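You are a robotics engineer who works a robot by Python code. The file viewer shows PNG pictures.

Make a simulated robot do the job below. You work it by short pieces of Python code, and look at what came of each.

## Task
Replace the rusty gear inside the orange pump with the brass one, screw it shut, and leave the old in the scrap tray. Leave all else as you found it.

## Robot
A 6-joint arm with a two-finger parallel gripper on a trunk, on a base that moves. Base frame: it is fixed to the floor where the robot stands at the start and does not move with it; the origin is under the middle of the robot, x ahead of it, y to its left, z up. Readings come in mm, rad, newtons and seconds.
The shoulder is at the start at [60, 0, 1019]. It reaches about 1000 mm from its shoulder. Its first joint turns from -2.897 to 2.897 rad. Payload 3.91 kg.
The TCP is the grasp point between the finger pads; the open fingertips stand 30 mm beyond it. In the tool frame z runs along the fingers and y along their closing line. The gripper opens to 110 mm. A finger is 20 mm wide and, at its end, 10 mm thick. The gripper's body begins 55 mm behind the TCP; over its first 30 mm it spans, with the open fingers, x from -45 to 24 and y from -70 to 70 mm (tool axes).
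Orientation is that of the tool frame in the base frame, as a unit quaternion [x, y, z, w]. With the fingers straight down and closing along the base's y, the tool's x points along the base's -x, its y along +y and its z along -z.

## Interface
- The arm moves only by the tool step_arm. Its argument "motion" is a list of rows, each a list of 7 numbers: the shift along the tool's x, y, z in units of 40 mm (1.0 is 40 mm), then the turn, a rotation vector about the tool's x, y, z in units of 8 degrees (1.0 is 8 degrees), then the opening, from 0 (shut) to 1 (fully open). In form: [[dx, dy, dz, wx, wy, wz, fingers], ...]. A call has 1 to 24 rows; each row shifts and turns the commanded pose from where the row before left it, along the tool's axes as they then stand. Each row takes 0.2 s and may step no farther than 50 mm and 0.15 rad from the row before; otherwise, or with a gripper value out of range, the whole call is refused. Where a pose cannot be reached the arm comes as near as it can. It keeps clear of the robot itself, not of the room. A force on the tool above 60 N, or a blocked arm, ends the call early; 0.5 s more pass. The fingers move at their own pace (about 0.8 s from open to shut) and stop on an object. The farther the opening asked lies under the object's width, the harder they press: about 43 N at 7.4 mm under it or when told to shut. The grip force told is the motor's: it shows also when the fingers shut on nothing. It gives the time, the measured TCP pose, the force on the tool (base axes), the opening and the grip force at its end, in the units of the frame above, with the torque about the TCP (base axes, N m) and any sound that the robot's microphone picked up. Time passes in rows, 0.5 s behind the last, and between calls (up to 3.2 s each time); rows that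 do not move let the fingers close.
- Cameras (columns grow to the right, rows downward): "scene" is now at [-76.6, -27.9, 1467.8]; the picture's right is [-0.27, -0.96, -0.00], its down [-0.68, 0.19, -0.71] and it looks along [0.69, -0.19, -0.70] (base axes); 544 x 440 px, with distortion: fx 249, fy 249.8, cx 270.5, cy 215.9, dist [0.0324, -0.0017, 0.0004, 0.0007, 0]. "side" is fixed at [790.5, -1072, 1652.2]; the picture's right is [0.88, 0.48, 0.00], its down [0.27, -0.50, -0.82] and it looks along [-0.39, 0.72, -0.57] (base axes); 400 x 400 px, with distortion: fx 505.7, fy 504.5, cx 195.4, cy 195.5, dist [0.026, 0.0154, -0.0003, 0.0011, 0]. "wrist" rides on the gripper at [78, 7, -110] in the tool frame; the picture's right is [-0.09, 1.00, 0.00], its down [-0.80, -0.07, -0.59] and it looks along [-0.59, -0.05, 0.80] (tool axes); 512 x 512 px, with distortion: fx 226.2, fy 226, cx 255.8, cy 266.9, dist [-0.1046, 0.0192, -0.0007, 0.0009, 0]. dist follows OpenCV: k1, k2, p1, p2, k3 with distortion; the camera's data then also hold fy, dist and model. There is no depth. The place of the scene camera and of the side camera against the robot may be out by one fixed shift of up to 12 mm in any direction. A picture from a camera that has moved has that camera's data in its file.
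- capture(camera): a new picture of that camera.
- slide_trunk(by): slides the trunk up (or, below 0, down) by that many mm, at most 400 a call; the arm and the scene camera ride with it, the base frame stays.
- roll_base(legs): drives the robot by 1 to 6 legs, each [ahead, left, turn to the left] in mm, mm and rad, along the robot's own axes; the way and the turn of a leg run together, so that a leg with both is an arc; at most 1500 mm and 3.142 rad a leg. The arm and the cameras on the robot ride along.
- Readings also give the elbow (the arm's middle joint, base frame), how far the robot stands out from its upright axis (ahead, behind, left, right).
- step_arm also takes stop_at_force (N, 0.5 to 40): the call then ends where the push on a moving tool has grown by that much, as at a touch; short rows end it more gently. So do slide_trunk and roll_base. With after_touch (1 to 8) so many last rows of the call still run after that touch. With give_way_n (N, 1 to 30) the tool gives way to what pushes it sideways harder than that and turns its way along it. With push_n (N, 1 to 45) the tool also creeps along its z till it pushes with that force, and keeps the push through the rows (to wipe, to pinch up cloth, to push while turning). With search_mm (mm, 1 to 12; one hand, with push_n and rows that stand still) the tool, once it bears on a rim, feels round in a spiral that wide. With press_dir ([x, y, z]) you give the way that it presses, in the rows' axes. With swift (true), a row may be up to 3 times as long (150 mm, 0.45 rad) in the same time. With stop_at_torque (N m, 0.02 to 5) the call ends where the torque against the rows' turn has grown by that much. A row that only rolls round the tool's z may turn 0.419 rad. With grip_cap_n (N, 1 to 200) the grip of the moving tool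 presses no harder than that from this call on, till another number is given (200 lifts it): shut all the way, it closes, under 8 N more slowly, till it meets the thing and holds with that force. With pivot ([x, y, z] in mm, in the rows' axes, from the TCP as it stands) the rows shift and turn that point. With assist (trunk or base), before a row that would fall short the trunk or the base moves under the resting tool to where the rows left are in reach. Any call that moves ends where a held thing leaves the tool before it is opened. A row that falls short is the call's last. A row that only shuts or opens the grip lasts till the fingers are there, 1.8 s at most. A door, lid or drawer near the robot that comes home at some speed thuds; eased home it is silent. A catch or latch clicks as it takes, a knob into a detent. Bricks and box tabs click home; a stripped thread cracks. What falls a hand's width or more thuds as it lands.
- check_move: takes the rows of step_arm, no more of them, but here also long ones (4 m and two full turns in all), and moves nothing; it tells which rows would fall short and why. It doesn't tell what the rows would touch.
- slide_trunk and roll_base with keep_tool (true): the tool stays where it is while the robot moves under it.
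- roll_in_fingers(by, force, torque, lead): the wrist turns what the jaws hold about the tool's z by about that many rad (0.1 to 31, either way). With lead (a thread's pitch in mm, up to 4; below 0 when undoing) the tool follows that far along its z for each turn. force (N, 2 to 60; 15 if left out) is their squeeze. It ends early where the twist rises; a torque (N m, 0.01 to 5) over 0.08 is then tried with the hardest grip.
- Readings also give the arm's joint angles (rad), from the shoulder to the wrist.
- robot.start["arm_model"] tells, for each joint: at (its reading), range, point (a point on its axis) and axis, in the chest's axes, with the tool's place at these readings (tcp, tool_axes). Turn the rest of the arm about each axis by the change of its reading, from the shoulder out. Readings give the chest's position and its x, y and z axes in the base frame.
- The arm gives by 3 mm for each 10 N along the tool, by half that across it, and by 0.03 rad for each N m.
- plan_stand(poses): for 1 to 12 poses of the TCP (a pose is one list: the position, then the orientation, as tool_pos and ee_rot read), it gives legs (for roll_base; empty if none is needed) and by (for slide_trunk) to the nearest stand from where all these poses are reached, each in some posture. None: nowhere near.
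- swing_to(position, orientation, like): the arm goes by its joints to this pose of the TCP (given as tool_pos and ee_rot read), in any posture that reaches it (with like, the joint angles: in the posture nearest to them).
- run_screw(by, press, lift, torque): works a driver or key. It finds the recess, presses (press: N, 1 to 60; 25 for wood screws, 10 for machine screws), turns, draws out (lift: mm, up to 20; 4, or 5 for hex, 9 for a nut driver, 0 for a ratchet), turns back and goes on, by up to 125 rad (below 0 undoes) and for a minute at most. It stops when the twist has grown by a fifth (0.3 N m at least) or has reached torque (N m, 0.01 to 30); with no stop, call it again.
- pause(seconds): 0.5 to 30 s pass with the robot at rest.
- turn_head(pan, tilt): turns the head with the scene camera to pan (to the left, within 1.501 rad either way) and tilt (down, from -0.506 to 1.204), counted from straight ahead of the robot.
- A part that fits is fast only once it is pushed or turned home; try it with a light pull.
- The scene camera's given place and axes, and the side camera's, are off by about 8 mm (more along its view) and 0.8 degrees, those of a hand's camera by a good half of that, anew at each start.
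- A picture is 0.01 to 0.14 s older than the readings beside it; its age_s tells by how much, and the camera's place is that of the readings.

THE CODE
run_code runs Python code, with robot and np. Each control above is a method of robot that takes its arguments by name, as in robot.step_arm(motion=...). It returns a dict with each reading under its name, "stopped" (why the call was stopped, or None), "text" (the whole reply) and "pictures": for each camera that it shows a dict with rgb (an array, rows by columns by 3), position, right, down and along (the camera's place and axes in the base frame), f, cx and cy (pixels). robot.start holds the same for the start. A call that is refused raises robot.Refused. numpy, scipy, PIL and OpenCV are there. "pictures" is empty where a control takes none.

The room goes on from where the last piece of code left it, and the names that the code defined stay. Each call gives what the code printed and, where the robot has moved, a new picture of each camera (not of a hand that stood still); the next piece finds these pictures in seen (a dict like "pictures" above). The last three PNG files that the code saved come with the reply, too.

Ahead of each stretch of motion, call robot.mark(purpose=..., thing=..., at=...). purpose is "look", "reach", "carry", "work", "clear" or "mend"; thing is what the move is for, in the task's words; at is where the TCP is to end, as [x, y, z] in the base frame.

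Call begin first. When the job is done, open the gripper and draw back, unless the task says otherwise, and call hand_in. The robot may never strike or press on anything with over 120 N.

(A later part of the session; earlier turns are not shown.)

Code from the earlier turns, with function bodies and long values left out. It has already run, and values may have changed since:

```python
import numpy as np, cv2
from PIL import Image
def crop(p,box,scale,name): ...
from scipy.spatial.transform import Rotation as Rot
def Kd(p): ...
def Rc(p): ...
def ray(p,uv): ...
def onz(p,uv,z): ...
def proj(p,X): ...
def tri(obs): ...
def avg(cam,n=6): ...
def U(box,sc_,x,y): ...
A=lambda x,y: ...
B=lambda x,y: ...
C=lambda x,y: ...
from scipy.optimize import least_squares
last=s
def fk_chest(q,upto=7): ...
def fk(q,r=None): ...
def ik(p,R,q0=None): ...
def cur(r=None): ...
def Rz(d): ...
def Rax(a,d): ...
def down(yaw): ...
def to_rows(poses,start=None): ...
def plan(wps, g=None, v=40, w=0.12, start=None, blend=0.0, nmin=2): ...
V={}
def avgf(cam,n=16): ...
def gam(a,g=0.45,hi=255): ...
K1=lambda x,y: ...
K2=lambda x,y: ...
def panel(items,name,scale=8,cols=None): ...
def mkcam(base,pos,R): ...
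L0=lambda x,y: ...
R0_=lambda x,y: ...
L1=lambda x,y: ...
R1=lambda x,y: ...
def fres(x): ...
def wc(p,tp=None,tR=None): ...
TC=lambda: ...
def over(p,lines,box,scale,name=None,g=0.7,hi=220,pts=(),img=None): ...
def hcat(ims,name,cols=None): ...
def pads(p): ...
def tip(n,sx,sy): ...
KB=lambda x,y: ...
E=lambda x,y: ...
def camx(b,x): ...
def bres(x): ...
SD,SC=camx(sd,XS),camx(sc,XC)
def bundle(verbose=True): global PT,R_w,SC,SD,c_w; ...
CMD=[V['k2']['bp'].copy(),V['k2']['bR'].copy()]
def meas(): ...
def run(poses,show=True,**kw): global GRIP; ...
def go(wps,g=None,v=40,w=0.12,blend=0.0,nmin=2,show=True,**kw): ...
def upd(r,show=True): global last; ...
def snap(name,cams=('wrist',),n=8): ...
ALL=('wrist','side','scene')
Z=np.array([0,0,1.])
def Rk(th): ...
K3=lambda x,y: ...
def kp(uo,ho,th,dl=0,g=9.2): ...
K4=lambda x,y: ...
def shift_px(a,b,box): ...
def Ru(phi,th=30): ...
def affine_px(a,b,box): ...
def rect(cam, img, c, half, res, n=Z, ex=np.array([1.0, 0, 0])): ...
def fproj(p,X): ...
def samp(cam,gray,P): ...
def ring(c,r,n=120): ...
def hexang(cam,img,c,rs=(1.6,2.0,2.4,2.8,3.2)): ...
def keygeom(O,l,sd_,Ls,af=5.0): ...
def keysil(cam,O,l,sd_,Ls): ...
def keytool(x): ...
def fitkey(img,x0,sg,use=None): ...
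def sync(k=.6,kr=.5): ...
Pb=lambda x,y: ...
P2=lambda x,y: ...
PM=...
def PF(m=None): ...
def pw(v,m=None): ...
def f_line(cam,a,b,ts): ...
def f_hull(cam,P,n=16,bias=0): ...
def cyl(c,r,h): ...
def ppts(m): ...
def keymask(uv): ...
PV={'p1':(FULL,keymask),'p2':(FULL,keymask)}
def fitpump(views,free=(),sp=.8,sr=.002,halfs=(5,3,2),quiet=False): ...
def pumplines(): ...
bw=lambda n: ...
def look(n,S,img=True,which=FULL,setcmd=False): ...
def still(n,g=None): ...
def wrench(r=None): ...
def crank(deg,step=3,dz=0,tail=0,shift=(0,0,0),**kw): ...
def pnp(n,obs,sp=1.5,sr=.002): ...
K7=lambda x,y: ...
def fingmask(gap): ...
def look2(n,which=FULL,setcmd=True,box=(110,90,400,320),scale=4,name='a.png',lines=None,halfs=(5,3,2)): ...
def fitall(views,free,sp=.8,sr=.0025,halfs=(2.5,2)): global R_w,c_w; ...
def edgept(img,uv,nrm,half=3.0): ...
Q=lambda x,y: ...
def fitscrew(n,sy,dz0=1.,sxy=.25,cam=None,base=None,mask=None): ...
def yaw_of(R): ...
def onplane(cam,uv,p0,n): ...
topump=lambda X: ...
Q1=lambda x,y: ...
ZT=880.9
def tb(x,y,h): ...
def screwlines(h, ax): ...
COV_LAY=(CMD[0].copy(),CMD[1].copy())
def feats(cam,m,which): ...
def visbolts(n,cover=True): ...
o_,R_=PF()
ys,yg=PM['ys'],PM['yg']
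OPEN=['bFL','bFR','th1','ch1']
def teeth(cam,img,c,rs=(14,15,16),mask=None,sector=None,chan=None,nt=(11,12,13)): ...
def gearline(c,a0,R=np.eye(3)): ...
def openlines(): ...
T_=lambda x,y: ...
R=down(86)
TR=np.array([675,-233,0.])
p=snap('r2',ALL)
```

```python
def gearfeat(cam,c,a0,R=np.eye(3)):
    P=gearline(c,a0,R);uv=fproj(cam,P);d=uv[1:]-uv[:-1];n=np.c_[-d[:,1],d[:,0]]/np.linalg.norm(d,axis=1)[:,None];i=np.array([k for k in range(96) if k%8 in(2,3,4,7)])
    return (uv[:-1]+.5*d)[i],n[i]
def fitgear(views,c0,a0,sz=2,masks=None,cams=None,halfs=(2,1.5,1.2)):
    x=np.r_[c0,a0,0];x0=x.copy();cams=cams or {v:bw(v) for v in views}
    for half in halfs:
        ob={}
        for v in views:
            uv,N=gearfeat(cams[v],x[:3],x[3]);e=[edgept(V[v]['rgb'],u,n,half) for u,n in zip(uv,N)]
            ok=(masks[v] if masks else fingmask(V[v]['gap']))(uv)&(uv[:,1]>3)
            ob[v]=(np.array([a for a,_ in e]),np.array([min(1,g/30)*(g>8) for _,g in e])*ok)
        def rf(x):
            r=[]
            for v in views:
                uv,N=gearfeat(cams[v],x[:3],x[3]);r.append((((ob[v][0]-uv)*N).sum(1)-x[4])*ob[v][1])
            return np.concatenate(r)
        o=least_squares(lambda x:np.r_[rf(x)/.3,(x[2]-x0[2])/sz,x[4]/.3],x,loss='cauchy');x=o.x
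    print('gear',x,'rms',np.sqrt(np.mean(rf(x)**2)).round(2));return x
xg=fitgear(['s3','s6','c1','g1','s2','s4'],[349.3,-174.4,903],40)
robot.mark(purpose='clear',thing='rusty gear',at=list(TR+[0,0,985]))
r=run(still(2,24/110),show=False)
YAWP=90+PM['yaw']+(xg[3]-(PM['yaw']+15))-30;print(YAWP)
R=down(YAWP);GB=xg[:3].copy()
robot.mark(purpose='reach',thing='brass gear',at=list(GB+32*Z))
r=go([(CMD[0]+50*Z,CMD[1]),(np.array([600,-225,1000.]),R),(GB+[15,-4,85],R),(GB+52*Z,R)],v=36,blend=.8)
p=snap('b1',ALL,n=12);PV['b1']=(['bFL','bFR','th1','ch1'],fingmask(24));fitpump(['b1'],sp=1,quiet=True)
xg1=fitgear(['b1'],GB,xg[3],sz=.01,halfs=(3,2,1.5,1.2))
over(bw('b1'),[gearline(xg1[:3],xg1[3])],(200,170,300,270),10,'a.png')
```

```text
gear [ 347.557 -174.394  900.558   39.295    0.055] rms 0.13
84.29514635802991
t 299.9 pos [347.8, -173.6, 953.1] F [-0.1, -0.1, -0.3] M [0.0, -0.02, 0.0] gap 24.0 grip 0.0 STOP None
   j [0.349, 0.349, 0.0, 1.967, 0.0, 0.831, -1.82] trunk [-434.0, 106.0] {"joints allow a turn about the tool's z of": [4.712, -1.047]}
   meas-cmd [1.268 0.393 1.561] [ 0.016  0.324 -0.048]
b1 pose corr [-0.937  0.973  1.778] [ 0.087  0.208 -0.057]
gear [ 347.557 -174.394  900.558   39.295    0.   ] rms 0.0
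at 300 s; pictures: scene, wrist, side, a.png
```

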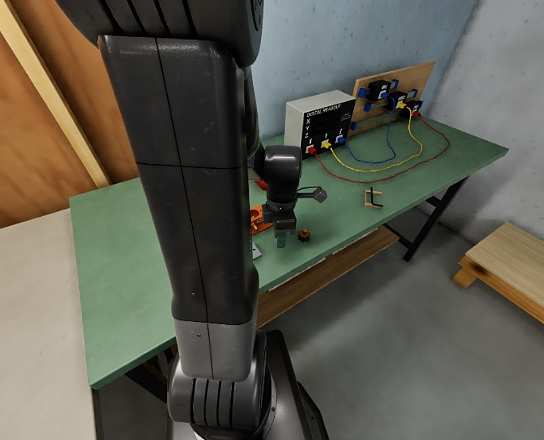

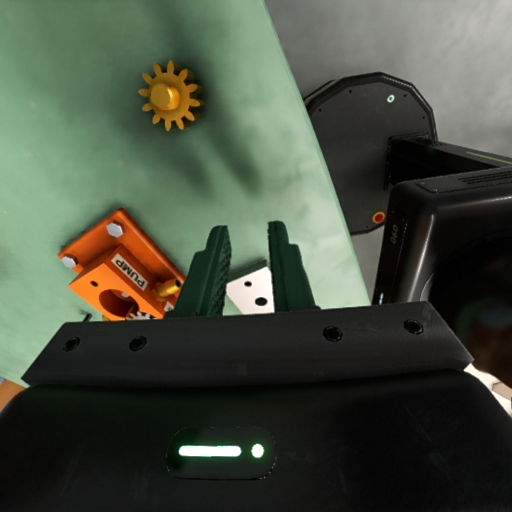

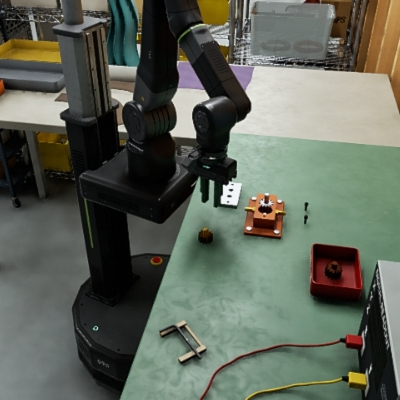

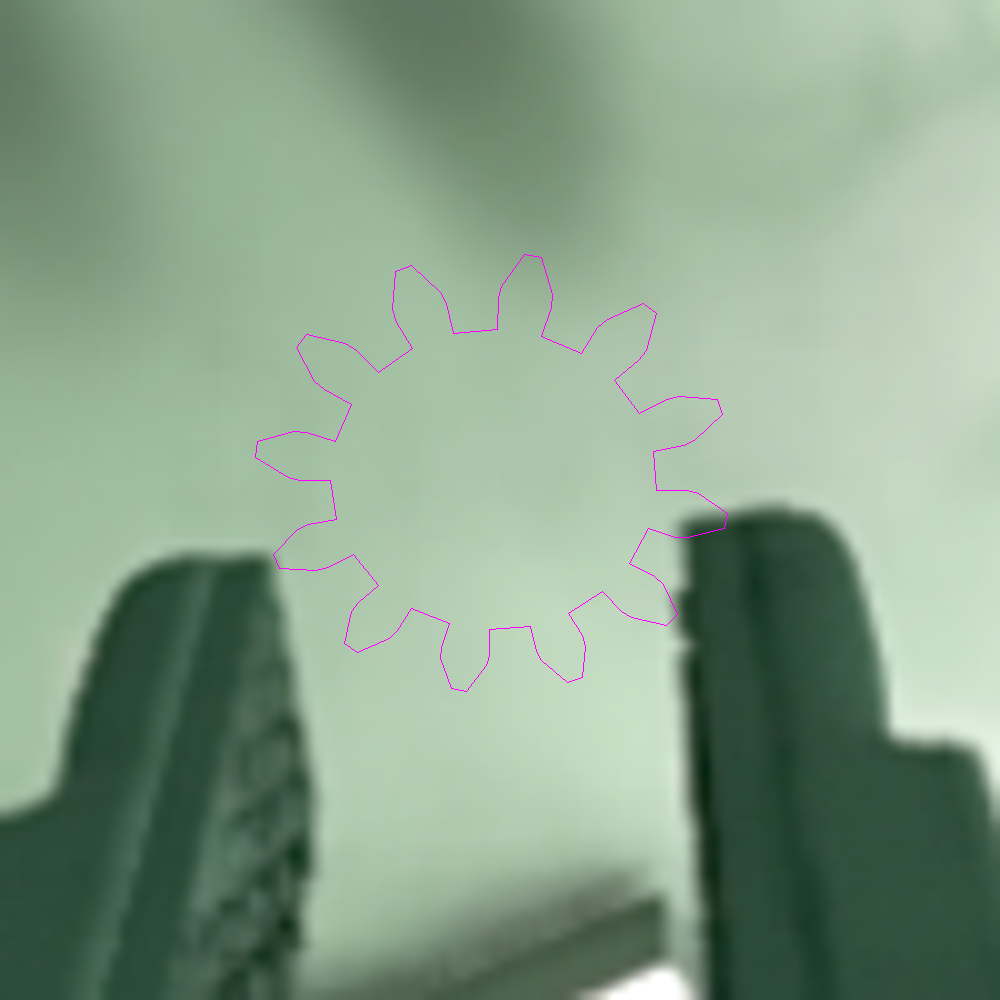

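```python
print(last['text'])
p=V['b1'];del p['bp'],p['bR'];PV['b1']=(['bFL','bFR','th1'],fingmask(24));fitpump(['b1'],sp=.7,quiet=True)
c=onz(bw('b1'),(170.3,96),900.6);print(c)
a=teeth(bw('b1'),p['rgb'][...,0:1].astype(float)-p['rgb'][...,2:3]+40,c,nt=(12,))
xg1=fitgear(['b1'],c,a,sz=.01,halfs=(3,2,1.5,1.2));xg1=fitgear(['b1'],c,a,sz=1,halfs=(3,2,1.5,1.2))
over(bw('b1'),[gearline(xg1[:3],xg1[3]),ring(xg1[:3]+12*Z,6,40)[0]],(120,46,220,146),10,'a.png')
q=robot.capture(camera='wrist')['pictures']['wrist'];print(shift_px(p,q,(135,58,205,135)))
hcat([over(V[n],[],(150,170,380,380),3) for n in('r2_side','b1_side')],'b.png')
crop(p,(50,200,200,330),7,'c.png')
```

```text
time: 299.9
tool_pos: [347.8, -173.6, 953.1]
ee_rot: [-0.671, 0.742, 0.002, -0.002]
contact_force: [-0.1, -0.1, -0.3]
moment: [0.0, -0.02, 0.0]
finger_gap: 24.0
grasp_force: 0.0
joint angles: [0.349, 0.349, 0.0, 1.967, 0.0, 0.831, -1.82]
elbow: [154.8, -30.3, 1437.8]
joints allow a turn about the tool's z of: [4.712, -1.047]
trunk travel left (down, up): [-434.0, 106.0]
robot x, y, heading: [1.2, -1.5, -0.002]
stands out: [428.0, 280.0, 280.0, 280.0]
chest position: [-0.5, 0.1, 1019.3]
chest axes: [[1.0, 0.0, -0.0005], [0.0, 1.0, 0.0005], [0.0005, -0.0005, 1.0]]
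head pan, tilt: [-0.269, 0.78]
b1 pose corr [-0.826  1.011  1.349] [ 0.063  0.127 -0.013]
[ 375.903 -257.409  900.6  ]
  N 12 amp 0.207 tooth at 6.1
gear [ 377.044 -257.062  900.6      6.296    0.086] rms 0.06
gear [ 377.036 -257.059  900.629    6.297    0.085] rms 0.06
(array([-0.005, -0.001]), 0.99986399868214)
at 300 s; pictures: a.png, b.png, c.png
```

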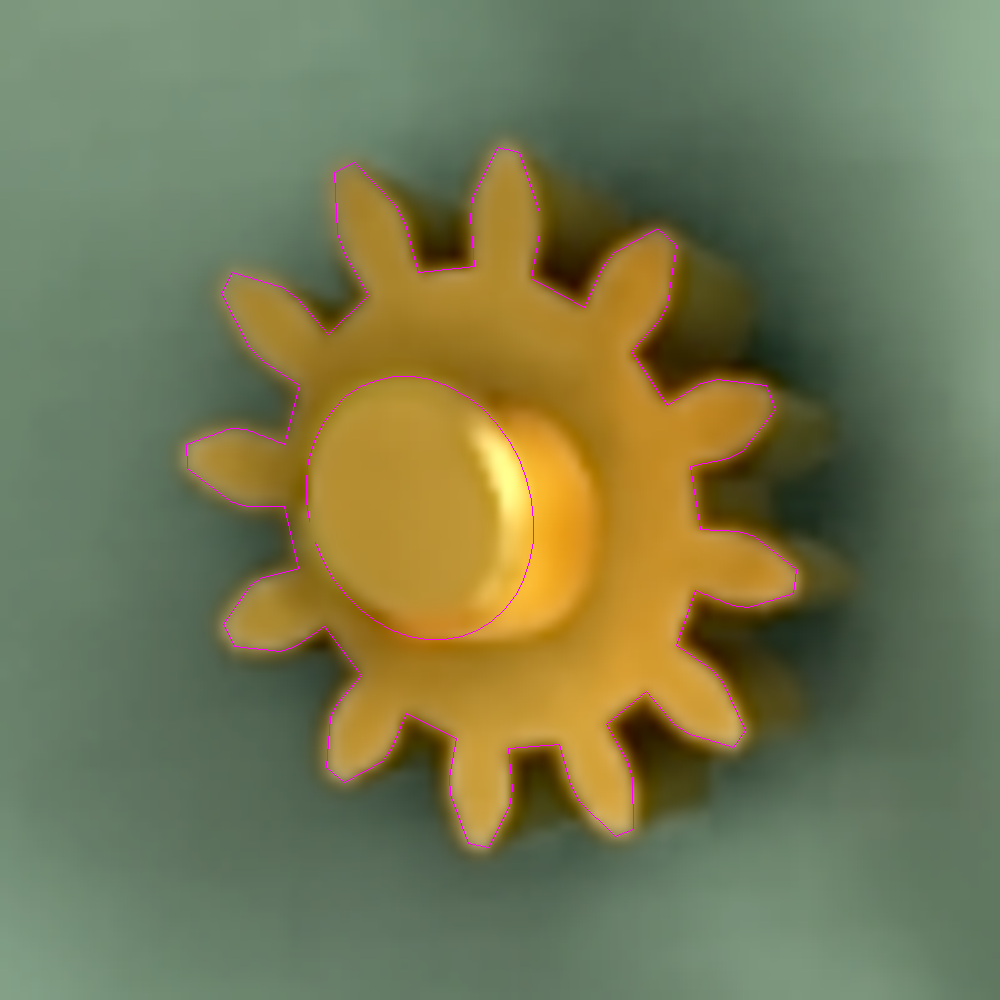

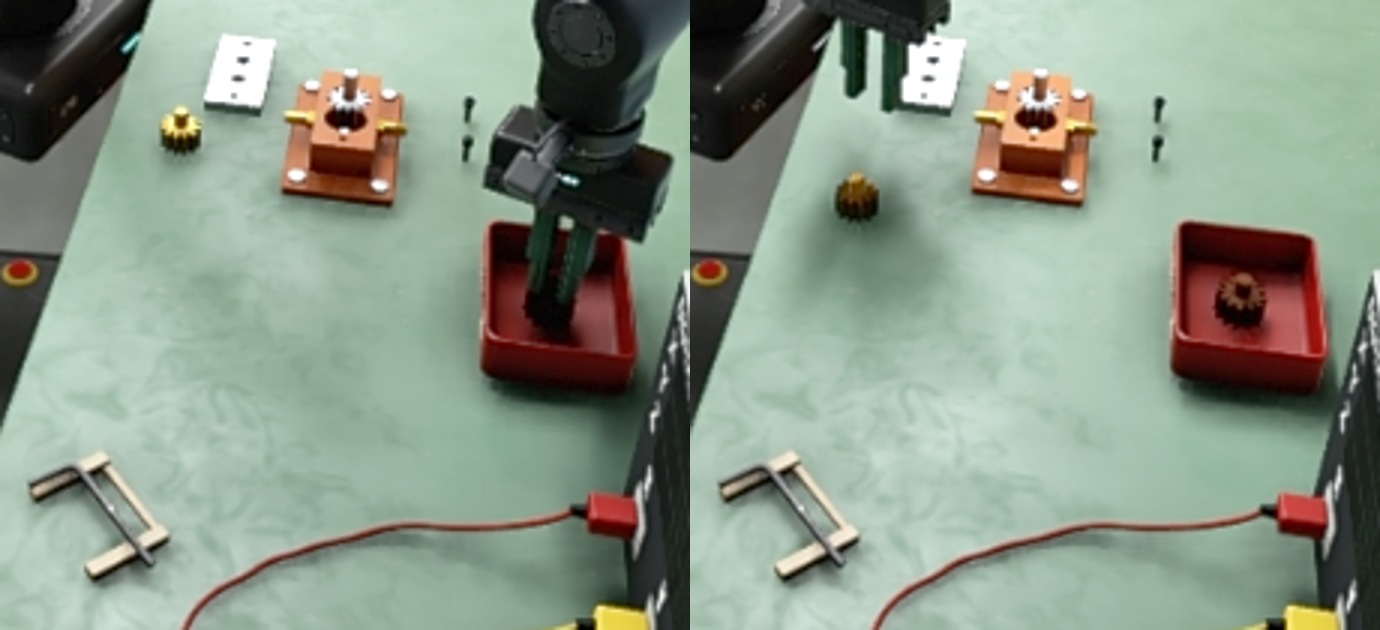

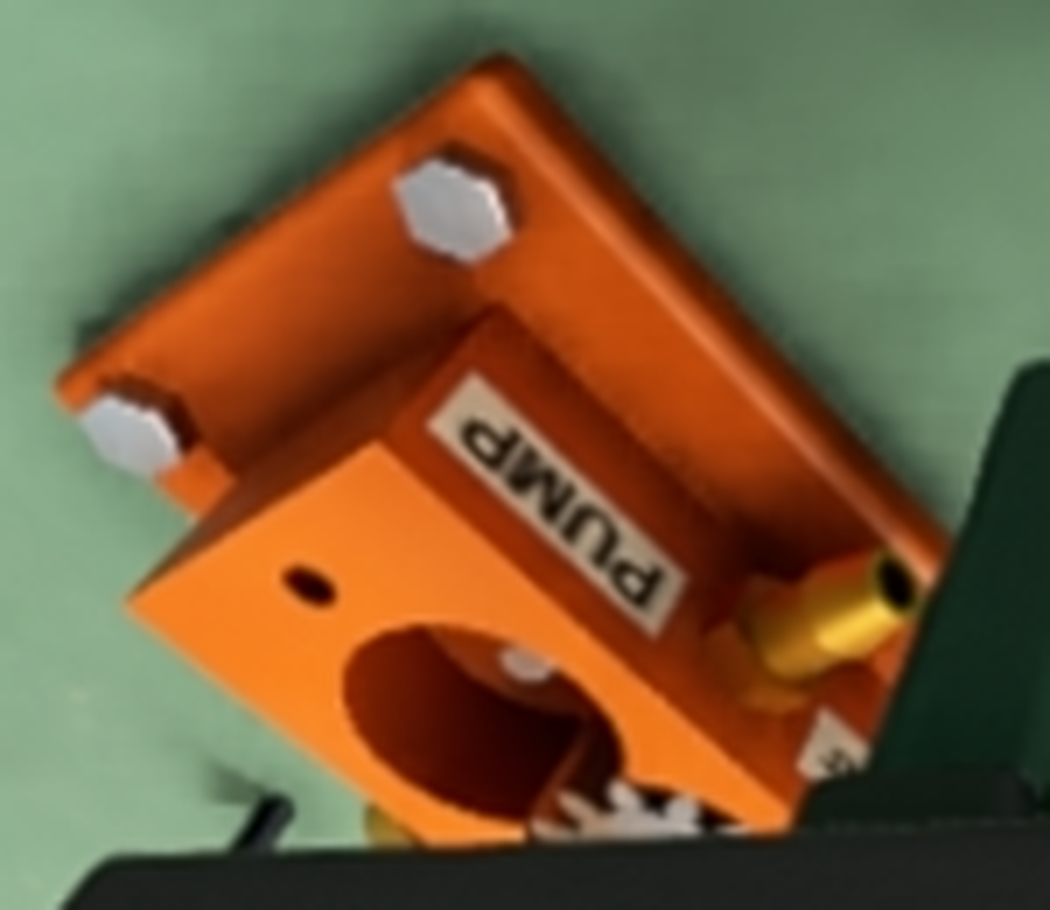

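```python
CMD[:]=[p['bp'].copy(),p['bR'].copy()];GB=xg1[:3].copy()
YAWP=90+xg1[3]-15;R=down(YAWP);print(YAWP)
robot.mark(purpose='reach',thing='brass gear',at=list(GB+32*Z))
r=go([(GB+[-2,6,58],R),(GB+49*Z,R)],v=26,blend=.5)
p=snap('b2',n=12);p['bp'],p['bR']=(p['tp']+CMD[0])/2,p['tR']
xg2=fitgear(['b2'],GB,xg1[3],sz=.01,halfs=(3,2,1.5,1.2))
over(bw('b2'),[gearline(xg2[:3],xg2[3]),ring(xg2[:3]+12*Z,6,40)[0]],(200,170,300,270),10,'a.png')
print('gear in tool',(xg2[:3]-p['bp'])@p['bR'])
```

```text
81.29667879098757
t 301.4 pos [377.6, -257.9, 948.7] F [-0.6, 0.7, -1.7] M [0.0, 0.0, 0.02] gap 24.0 grip 0.0 STOP None
   j [0.525, 0.485, 0.0, 1.777, 0.007, 0.873, -1.95] trunk [-434.0, 106.0] {"joints allow a turn about the tool's z of": [4.887, -1.047]}
   meas-cmd [ 0.33  -0.34  -0.511] [ 0.125 -0.497 -0.057]
gear [ 376.867 -257.232  900.629    6.354    0.054] rms 0.05
gear in tool [ 0.223  0.731 48.74 ]
at 301 s; pictures: scene, wrist, side, a.png
```

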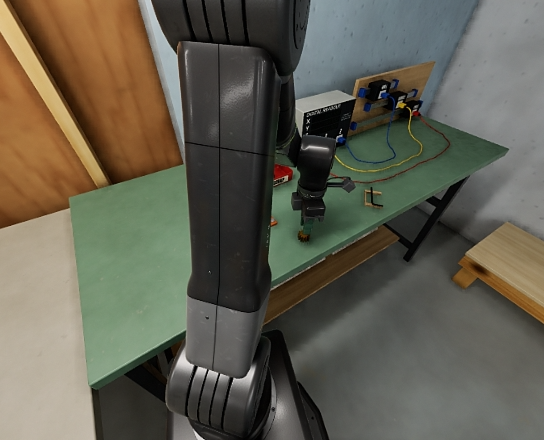

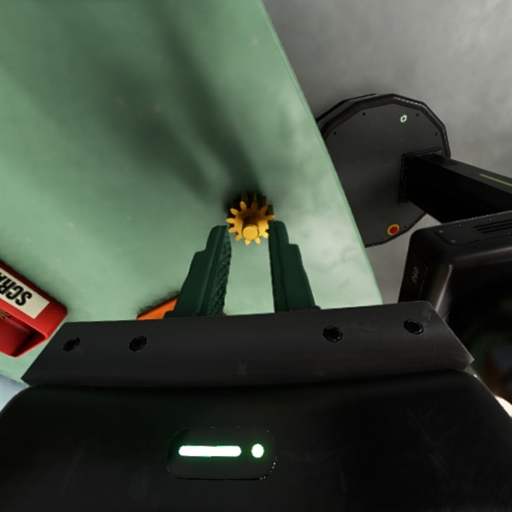

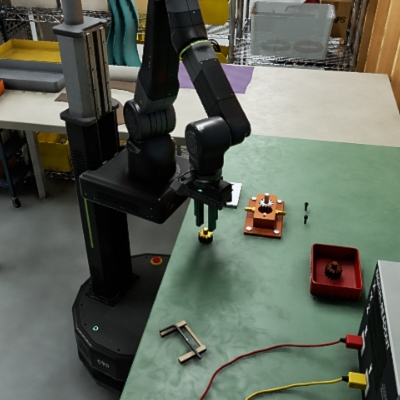

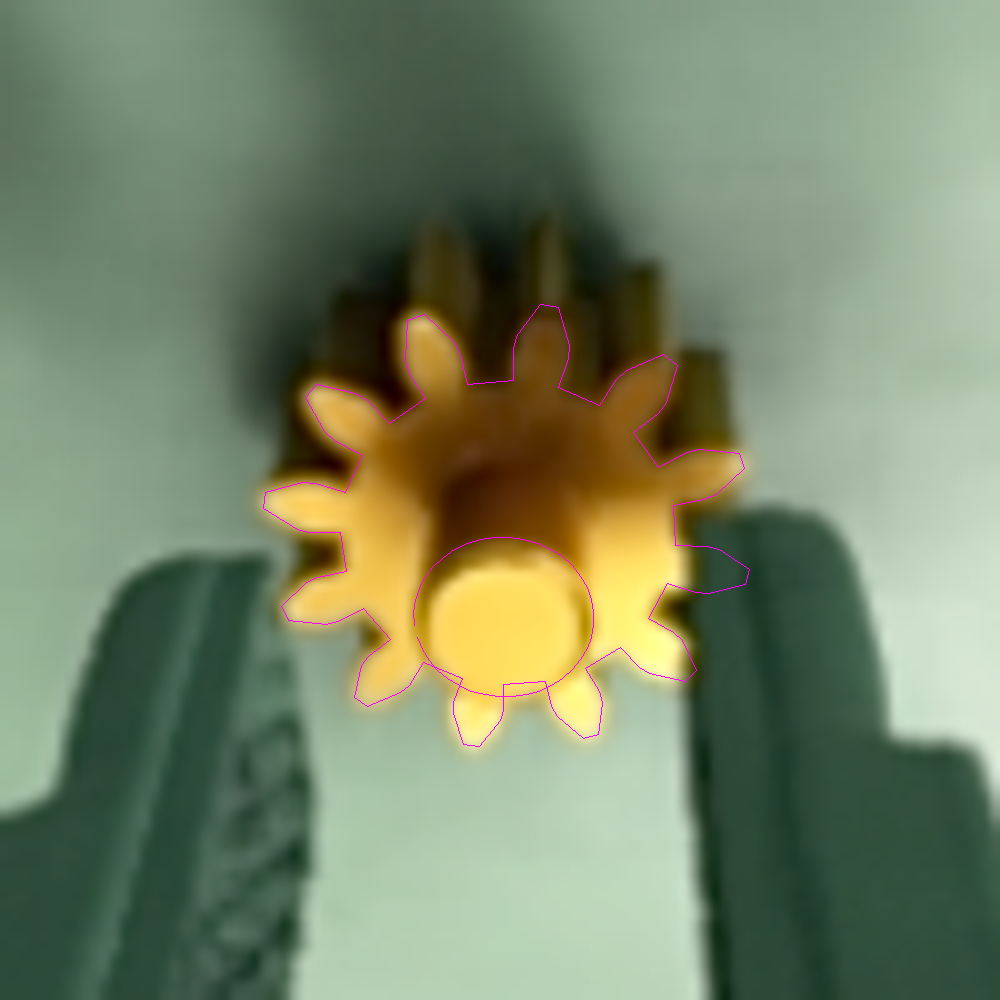

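```python
CMD[0]=p['bp'].copy();CMD[1]=Rot.from_rotvec(.7*Rot.from_matrix(p['bR']@CMD[1].T).as_rotvec()).as_matrix()@CMD[1];GB=xg2[:3].copy()
r=go((GB+32.3*Z,R),v=6,show=False)
p=snap('b3');p['bp'],p['bR']=CMD[0].copy(),CMD[1].copy();xg3=fitgear(['b3'],GB,xg1[3],sz=.5,halfs=(3,2,1.5,1.2));print('gear in tool',(xg3[:3]-p['bp'])@p['bR'])
r=run(still(4,0.0))
p=snap('b4');p['bp'],p['bR']=CMD[0].copy(),CMD[1].copy()
robot.mark(purpose='carry',thing='brass gear into the pump',at=list(pw([0,-yg,21])))
R=down(90+PM['yaw'])
r=go([(CMD[0]+[3,3,45],down(86)),(pw([-25,-45,62]),down(104)),(pw([0,-yg,60]),R),(pw([0,-yg,48]),R)],v=26,blend=.7)
def gmask(gap,zt=32.3):
    m=np.zeros((512,512),np.uint8);cv2.fillConvexPoly(m,cv2.convexHull(fproj(TC(),cyl(np.array([0,0,zt]),19,20)).astype(np.int32)),1);fm=fingmask(gap)
    return lambda uv:fm(uv)&(m[np.clip(uv[:,1].astype(int),0,511),np.clip(uv[:,0].astype(int),0,511)]==0)
def look3(n,which,mask,setcmd=True):
    p=snap(n,('wrist',),n=14);PV[n]=(which,mask);fitpump([n],sp=.9,quiet=True)
    print('fingertip centre',topump(p['bp']+30*p['bR'][:,2]),'z axis',p['bR'][:,2],'yaw',round(yaw_of(p['bR'])-PM['yaw'],2),'vis-cmd',p['bp']-CMD[0])
    if setcmd: CMD[:]=[p['bp'].copy(),p['bR'].copy()]
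    return p
p=look3('b5',OPEN,gmask(11))
gl=lambda n,z:gearline(V[n]['bp']+z*V[n]['bR'][:,2],15,V[n]['bR'])
hcat([over(bw('b4'),[gl('b4',32.3),gl('b4',52.3)],(205,165,295,275),7),over(bw('b5'),[gl('b5',32.3),gl('b5',52.3)]+openlines()[:3],(205,165,295,275),7)],'a.png')
hcat([over(bw('b4'),[],(205,165,295,275),7),over(bw('b5'),[],(205,165,295,275),7)],'b.png')
```

```text
gear [ 377.446 -257.274  900.623    6.224    0.082] rms 0.04
gear in tool [-0.046 -0.578 32.306]
t 304.0 pos [375.5, -258.2, 931.4] F [0.1, 1.1, 0.7] M [0.02, 0.02, 0.01] gap 10.8 grip 43.4 STOP None
   j [0.52, 0.522, 0.0, 1.792, -0.007, 0.831, -1.934] trunk [-434.0, 106.0] {'mean force': [0.12, 0.33, -0.04], "joints allow a turn about the tool's z of": [4.887, -1.047]}
   meas-cmd [-0.801 -0.917 -1.275] [-0.137  0.335 -0.057]
t 306.5 pos [473.6, -128.0, 977.5] F [-0.2, -0.5, -1.9] M [-0.02, -0.02, -0.01] gap 10.8 grip 43.0 STOP None
   j [0.147, 0.48, 0.0, 1.676, -0.005, 0.99, -2.019] trunk [-434.0, 106.0] {"joints allow a turn about the tool's z of": [4.887, -0.873]}
   meas-cmd [ 0.975  0.854 -1.687] [-0.253  0.043 -0.141]
b5 pose corr [-1.052  0.498  0.441] [-0.087  0.094  0.003]
fingertip centre [  0.212 -13.768  16.755] z axis [-0.002 -0.006 -1.   ] yaw 89.86 vis-cmd [-0.077  1.352 -1.246]
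at 306 s; pictures: scene, wrist, side, a.png, b.png
```

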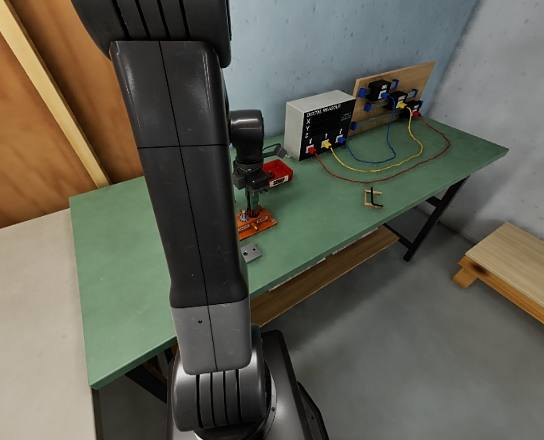

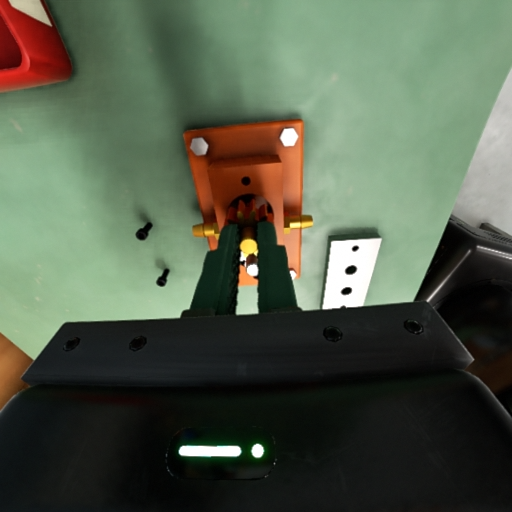

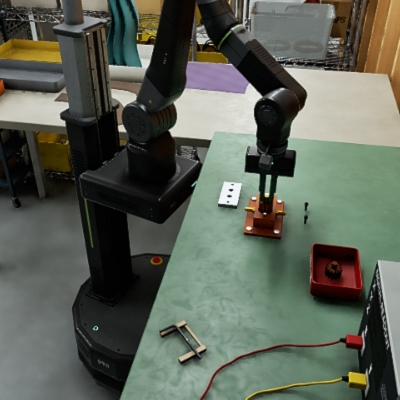

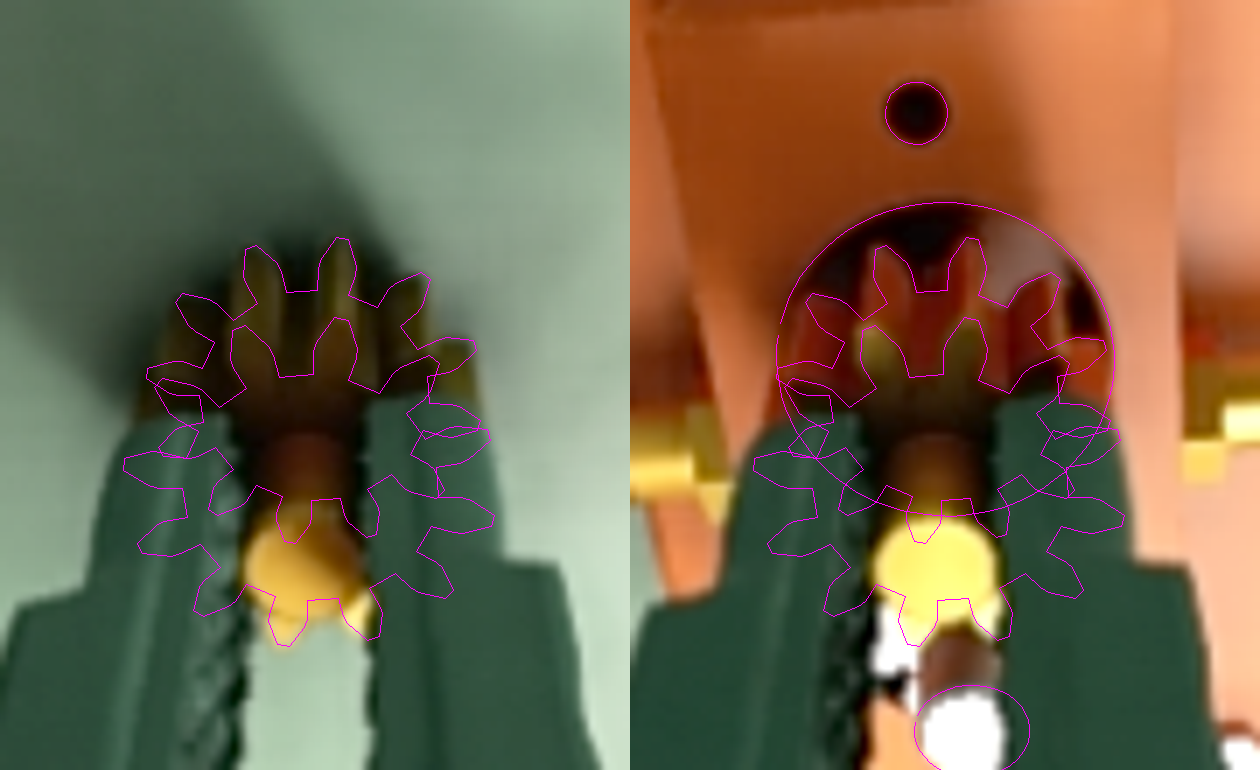

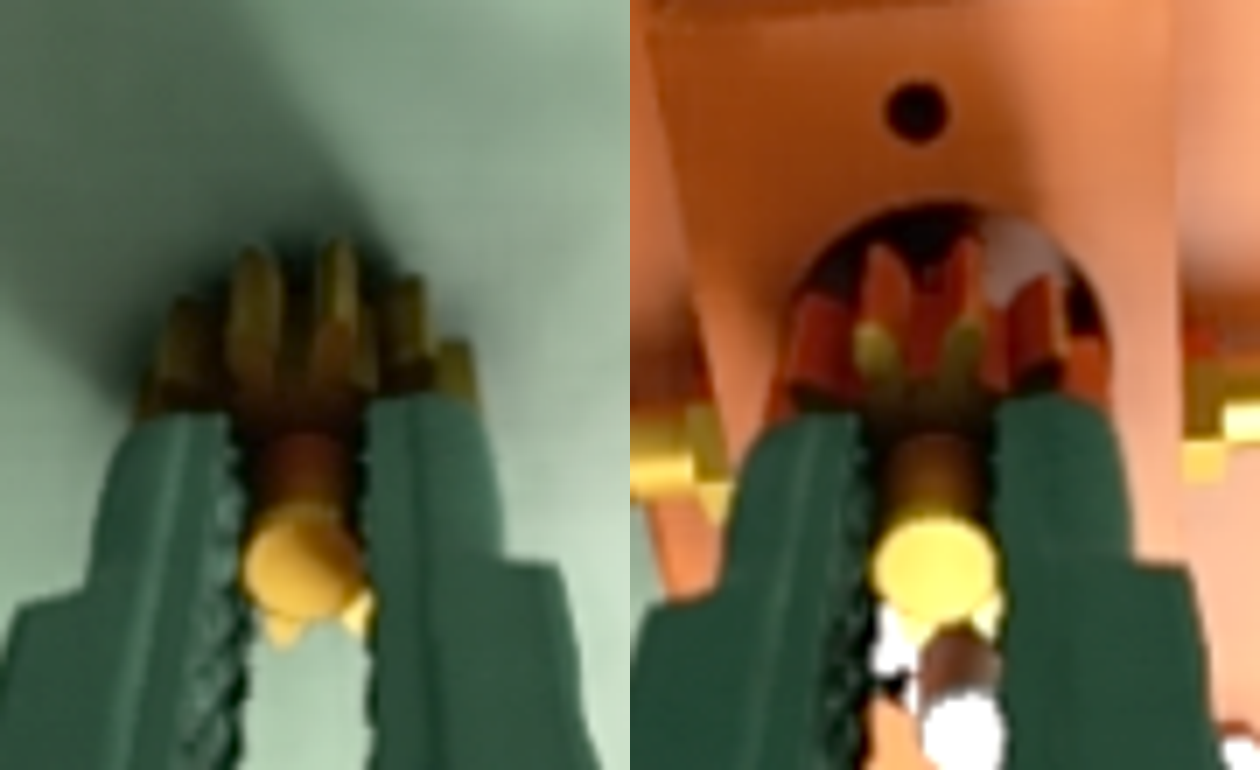

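```python
q=V['r2'];camq=wc(q);hcat([Image.fromarray(gam(rect(camq,q['rgb'],pw([0,8,-11.3]),32,10,ex=R_[:,0]),.8,255)),Image.fromarray(gam(rect(mkcam(V['b1_side'],SD['position'],Rc(SD)),V['b1_side']['rgb'],pw([0,8,-11.3]),32,10,ex=R_[:,0]),.8,255))],'b.png')
GOFF=np.array([0,-.25,0])
tgt=lambda h:pw([0,-yg,h+30])-R@GOFF
r=go((tgt(12.8),R),v=2.5,show=False)
p=look3('b6',OPEN,gmask(11))
r=go([(tgt(12.0),R),(tgt(-11),R)],v=2.0,stop_at_force=6)
p=look3('b7',OPEN,gmask(11))
hcat([over(bw(n),[],(205,165,295,275),7) for n in('b6','b7')],'a.png')
```

```text
b6 pose corr [ 0.105  1.252 -0.968] [-0.06   0.026 -0.038]
fingertip centre [ -0.567 -15.86   12.884] z axis [-0.005  0.002 -1.   ] yaw 89.98 vis-cmd [ 0.137 -1.055  0.084]
t 310.8 pos [472.4, -129.2, 951.2] F [0.7, 1.3, 1.7] M [0.02, 0.04, -0.01] gap 10.8 grip 42.9 STOP None
   j [0.152, 0.522, 0.0, 1.707, 0.003, 0.906, -2.032] trunk [-434.0, 106.0] {"joints allow a turn about the tool's z of": [5.061, -0.873]}
   meas-cmd [-0.199  0.456  0.413] [ 0.049 -0.32  -0.048]
b7 pose corr [-0.277 -0.086 -0.005] [-0.078  0.1   -0.006]
fingertip centre [ -0.487 -14.485 -10.592] z axis [ 0.004 -0.001 -1.   ] yaw 89.95 vis-cmd [-0.476  0.37   0.407]
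at 311 s; pictures: scene, wrist, side, b.png, a.png
```

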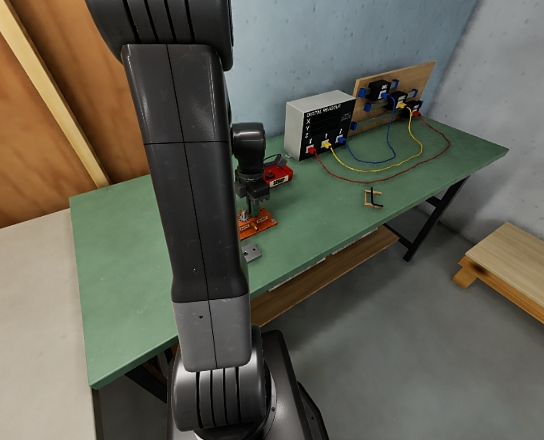

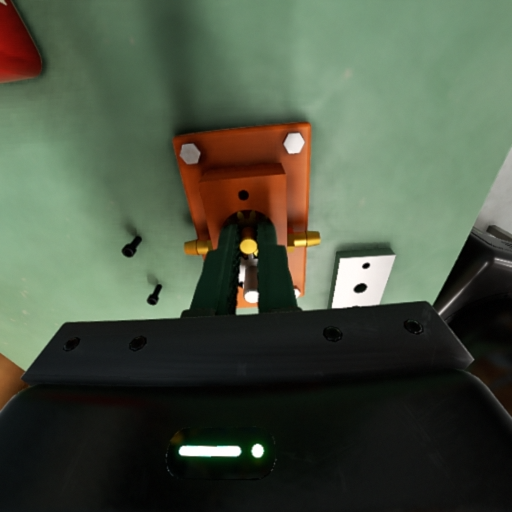

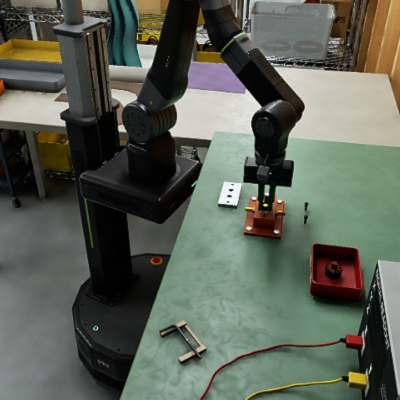

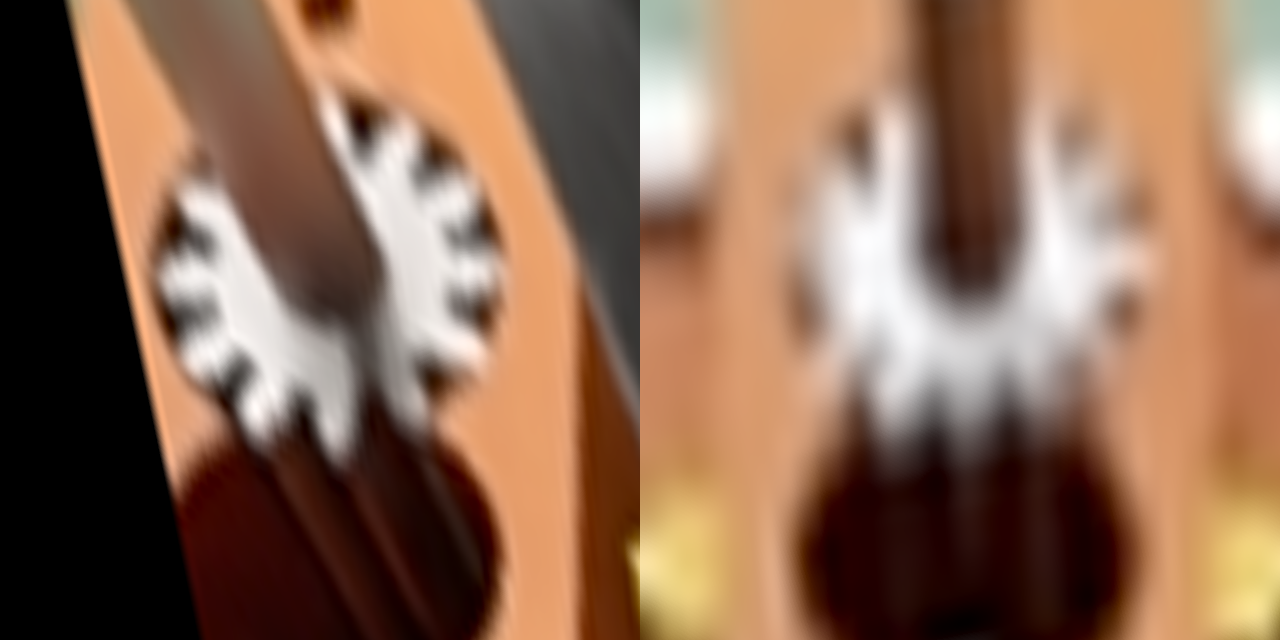

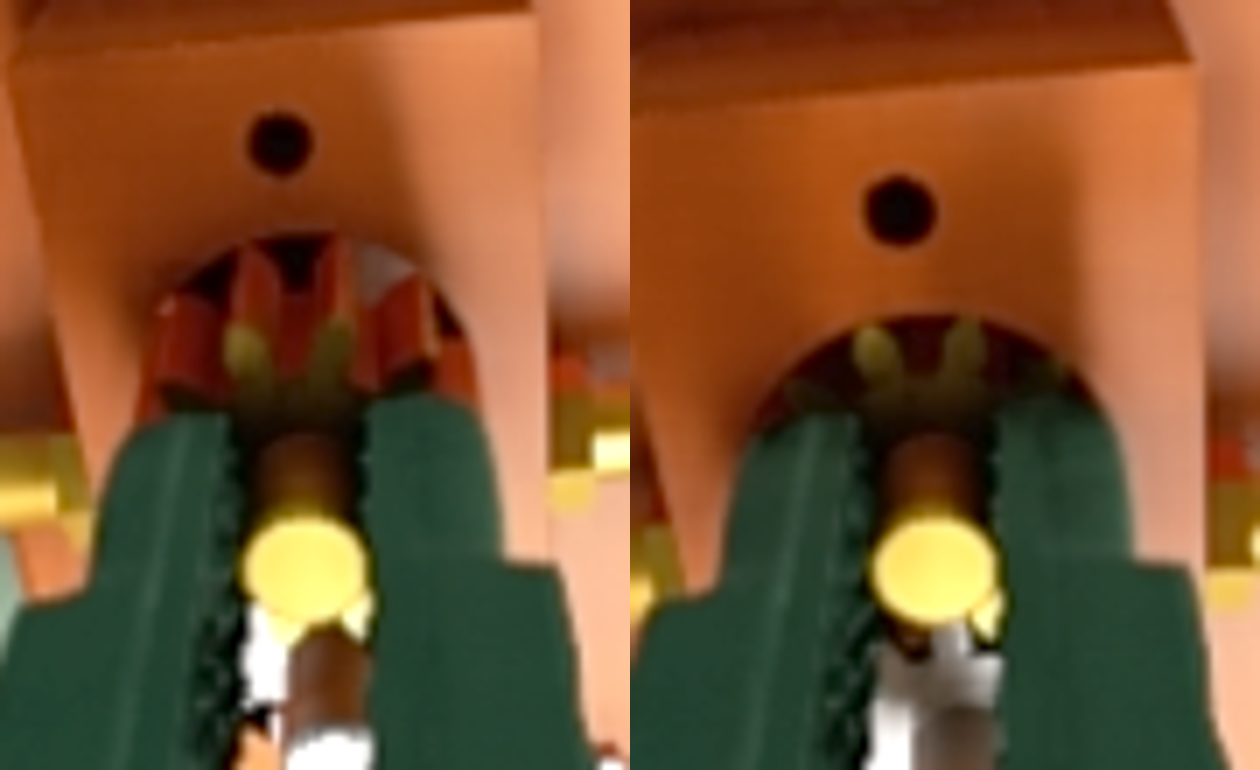

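```python
robot.mark(purpose='clear',thing='brass gear',at=list(pw([0,-yg,44])))
r=run(still(2,24/110),show=False)
r=go((pw([0,-yg,44]),R),g=45/110,v=12,show=False)
p=look3('b8',OPEN,fingmask(45))
xs=fitgear(['b8'],pw([0,-yg,-12.5]),PM['yaw']+15,sz=3);print(topump(xs[:3]))
hcat([over(bw(n),[ring(pw([0,-yg,-.7]),5.5,40)[0]],(205,180,295,290),7) for n in('g1','b8')],'a.png')
robot.mark(purpose='reach',thing='pump cover',at=list(COV_LAY[0]))
r=go([(pw([-8,-8,56]),R),(pw([-90,74,42]),R),(COV_LAY[0]+36*Z,R),(COV_LAY[0]+18*Z,R)],g=61/110,v=26,blend=.7)
p=snap('d3',ALL,n=12)
def fitcover(n,c0,yaw0,cam=None,sz=.01,which=('eL','eR','eF','eB','hole','h2','sh1','sh2'),halfs=(5,3,2),mask=None):
    cam=cam or bw(n);mask=mask or fingmask(V[n]['gap']);x=np.r_[c0,yaw0];x0=x.copy()
    def ft(x):
        m=dict(PM,cx=x[0],cy=x[1],cz=x[2],yaw=x[3]);f_=feats(cam,m,which)
        if 'h2' in which: f_['h2']=f_hull(cam,ring(pw([0,yg,0],m),m['ro'],72)[0],16,m['bias'])
        if 'sh1' in which: f_['sh1']=f_hull(cam,ring(pw([0,-ys,0],m),3.6,72)[0],12,m['bias'])
        if 'sh2' in which: f_['sh2']=f_hull(cam,ring(pw([0,ys,0],m),3.6,72)[0],12,m['bias'])
        return np.concatenate([a for a,_ in f_.values()]),np.concatenate([b for _,b in f_.values()])
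    for half in halfs:
        uv,N=ft(x);e=[edgept(V[n]['rgb'],u,m_,half) for u,m_ in zip(uv,N)];E_=np.array([a for a,_ in e]);wt=np.array([min(1,g/25)*(g>7) for _,g in e])*mask(uv)*(uv[:,1]<305)
        o=least_squares(lambda x:np.r_[((E_-ft(x)[0])*N).sum(1)*wt/.3,(x[2]-x0[2])/sz],x,loss='soft_l1');x=o.x
    print(n,'cover',x,'rms',np.sqrt(np.mean(o.fun**2)).round(2));return x
p['bp'],p['bR']=(p['tp']+CMD[0])/2,p['tR']
xc=fitcover('d3',np.r_[COV_LAY[0][:2],ZT+11],PM['yaw'],sz=1);print('cover in tool',(xc[:3]-p['bp'])@p['bR'],yaw_of(p['bR'])-xc[3])
```

```text
b8 pose corr [-0.669  0.248 -0.048] [0.016 0.008 0.09 ]
fingertip centre [ -0.702 -16.136  13.129] z axis [ 0.001  0.002 -1.   ] yaw 89.95 vis-cmd [-0.338 -1.416 -0.871]
gear [ 472.378 -127.271  917.513   32.531    0.161] rms 0.07
[ -0.1   -13.64  -14.562]
t 315.9 pos [349.3, -66.9, 930.0] F [0.6, -0.5, 0.3] M [-0.02, 0.0, 0.0] gap 60.5 grip 0.1 STOP None
   j [0.005, 0.335, 0.0, 2.096, 0.003, 0.709, -1.883] trunk [-434.0, 106.0] {"joints allow a turn about the tool's z of": [4.887, -1.047]}
   meas-cmd [ 0.254  0.674 -0.656] [ 0.092 -0.068 -0.141]
d3 cover [350.299 -66.565 891.893  17.176] rms 0.79
cover in tool [ 0.275  0.469 39.236] 90.22971893547836
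at 316 s; pictures: scene, wrist, side, a.png
```

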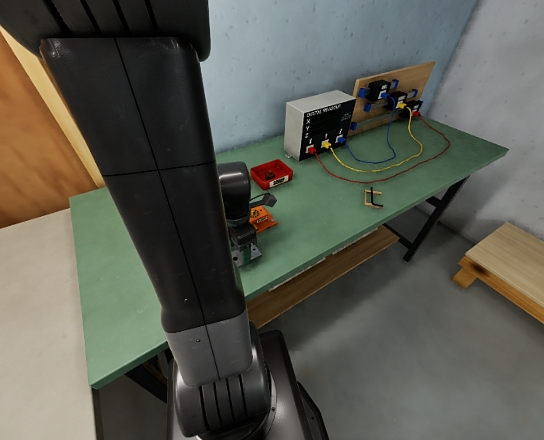

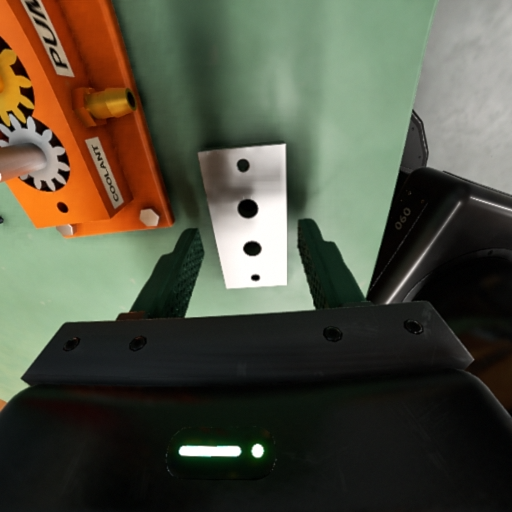

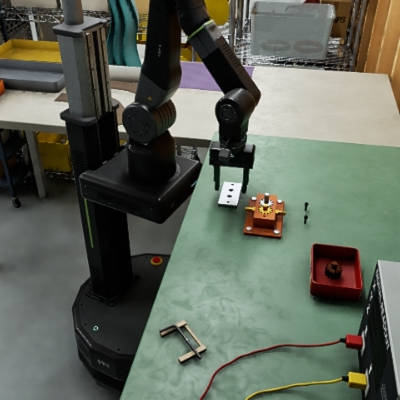

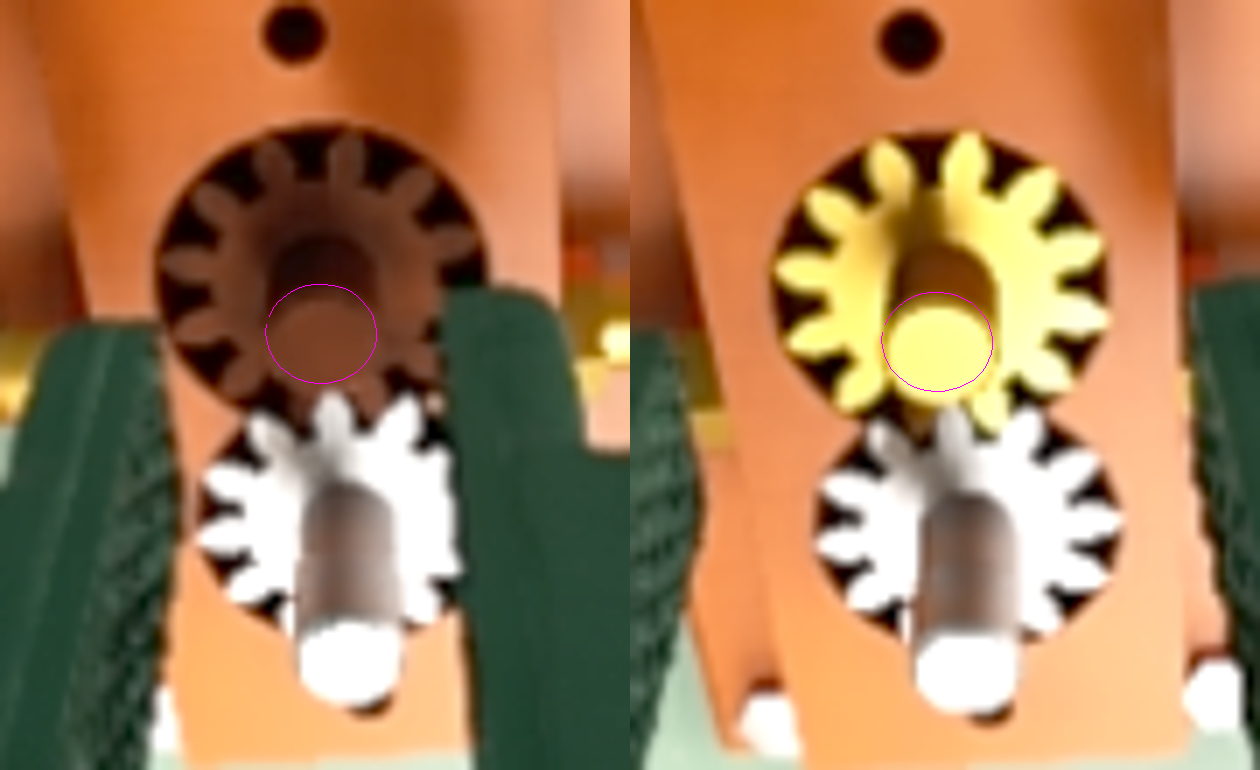

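```python
CMD[0]=p['bp'].copy();CMD[1]=p['bR'].copy();Rc_=down(90+xc[3])
r=go((xc[:3]+21.5*Z,Rc_),v=7,show=False)
r=run(still(4,0.0))
robot.mark(purpose='carry',thing='pump cover onto the pump',at=list(pw([0,0,21.5])))
r=go([(CMD[0]+45*Z,Rc_),(pw([-75,62,56]),R),(pw([0,0,60]),R),(pw([0,0,51]),R)],v=24,blend=.7)
p=look3('e1',['bFL','bFR'],fingmask(50),setcmd=False)
xc=fitcover('e1',p['bp']+21.5*p['bR'][:,2],PM['yaw'],sz=1);print('cover in tool',(xc[:3]-p['bp'])@p['bR'],yaw_of(p['bR'])-xc[3],'in pump',topump(xc[:3]))
for n in('c8','c9'):
    q=V[n];PV[n]=(['bFL','bFR'],fingmask(50));fitpump([n],sp=.9,quiet=True)
    x_=fitcover(n,q['bp']+21.5*q['bR'][:,2],PM['yaw'],sz=1);print('cover in tool',(x_[:3]-q['bp'])@q['bR'],yaw_of(q['bR'])-x_[3],'in pump',topump(x_[:3]))
hcat([over(V[n],[],(150,70,350,320),3.5,g=.8,hi=255) for n in('c9','e1')],'a.png')
```

```text
t 318.4 pos [350.7, -66.6, 913.2] F [0.2, -0.9, 0.1] M [-0.1, -0.01, -0.02] gap 49.8 grip 43.0 STOP None
   j [0.009, 0.384, 0.0, 2.115, 0.003, 0.642, -1.888] trunk [-434.0, 106.0] {'mean force': [0.32, 0.0, 0.86], "joints allow a turn about the tool's z of": [4.887, -1.047]}
   meas-cmd [ 0.545 -0.474 -0.591] [ 0.092 -0.068  0.23 ]
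t 321.5 pos [469.5, -112.6, 983.6] F [-0.3, -0.1, -1.7] M [0.0, -0.01, 0.02] gap 49.8 grip 42.9 STOP None
   j [0.117, 0.456, 0.0, 1.691, 0.003, 0.997, -2.004] trunk [-434.0, 106.0] {"joints allow a turn about the tool's z of": [4.887, -0.873]}
   meas-cmd [0.915 1.729 0.992] [0.135 0.185 0.272]
e1 pose corr [ 0.232 -0.428 -0.32 ] [-0.008  0.01   0.111]
fingertip centre [ 1.409  0.989 21.672] z axis [-0.003  0.002 -1.   ] yaw 90.38 vis-cmd [1.147 1.301 0.672]
e1 cover [ 469.316 -112.491  962.193   17.751] rms 0.94
cover in tool [-0.413 -0.009 21.556] 90.17850099731936 in pump [ 1.437  1.375 30.118]
c8 pose corr [-0.692  0.229 -0.572] [0.001 0.054 0.035]
c8 cover [ 467.843 -113.96   931.965   17.915] rms 1.01
cover in tool [ 0.158 -0.052 21.091] 90.09853642293514 in pump [-0.411  0.419 -0.11 ]
c9 pose corr [-0.333  0.057 -0.099] [-0.003  0.028  0.025]
c9 cover [ 469.005 -113.589  962.79    17.838] rms 1.01
cover in tool [ 0.05  -0.027 21.239] 90.16561559011001 in pump [ 0.81   0.423 30.715]
at 321 s; pictures: scene, wrist, side, a.png
```

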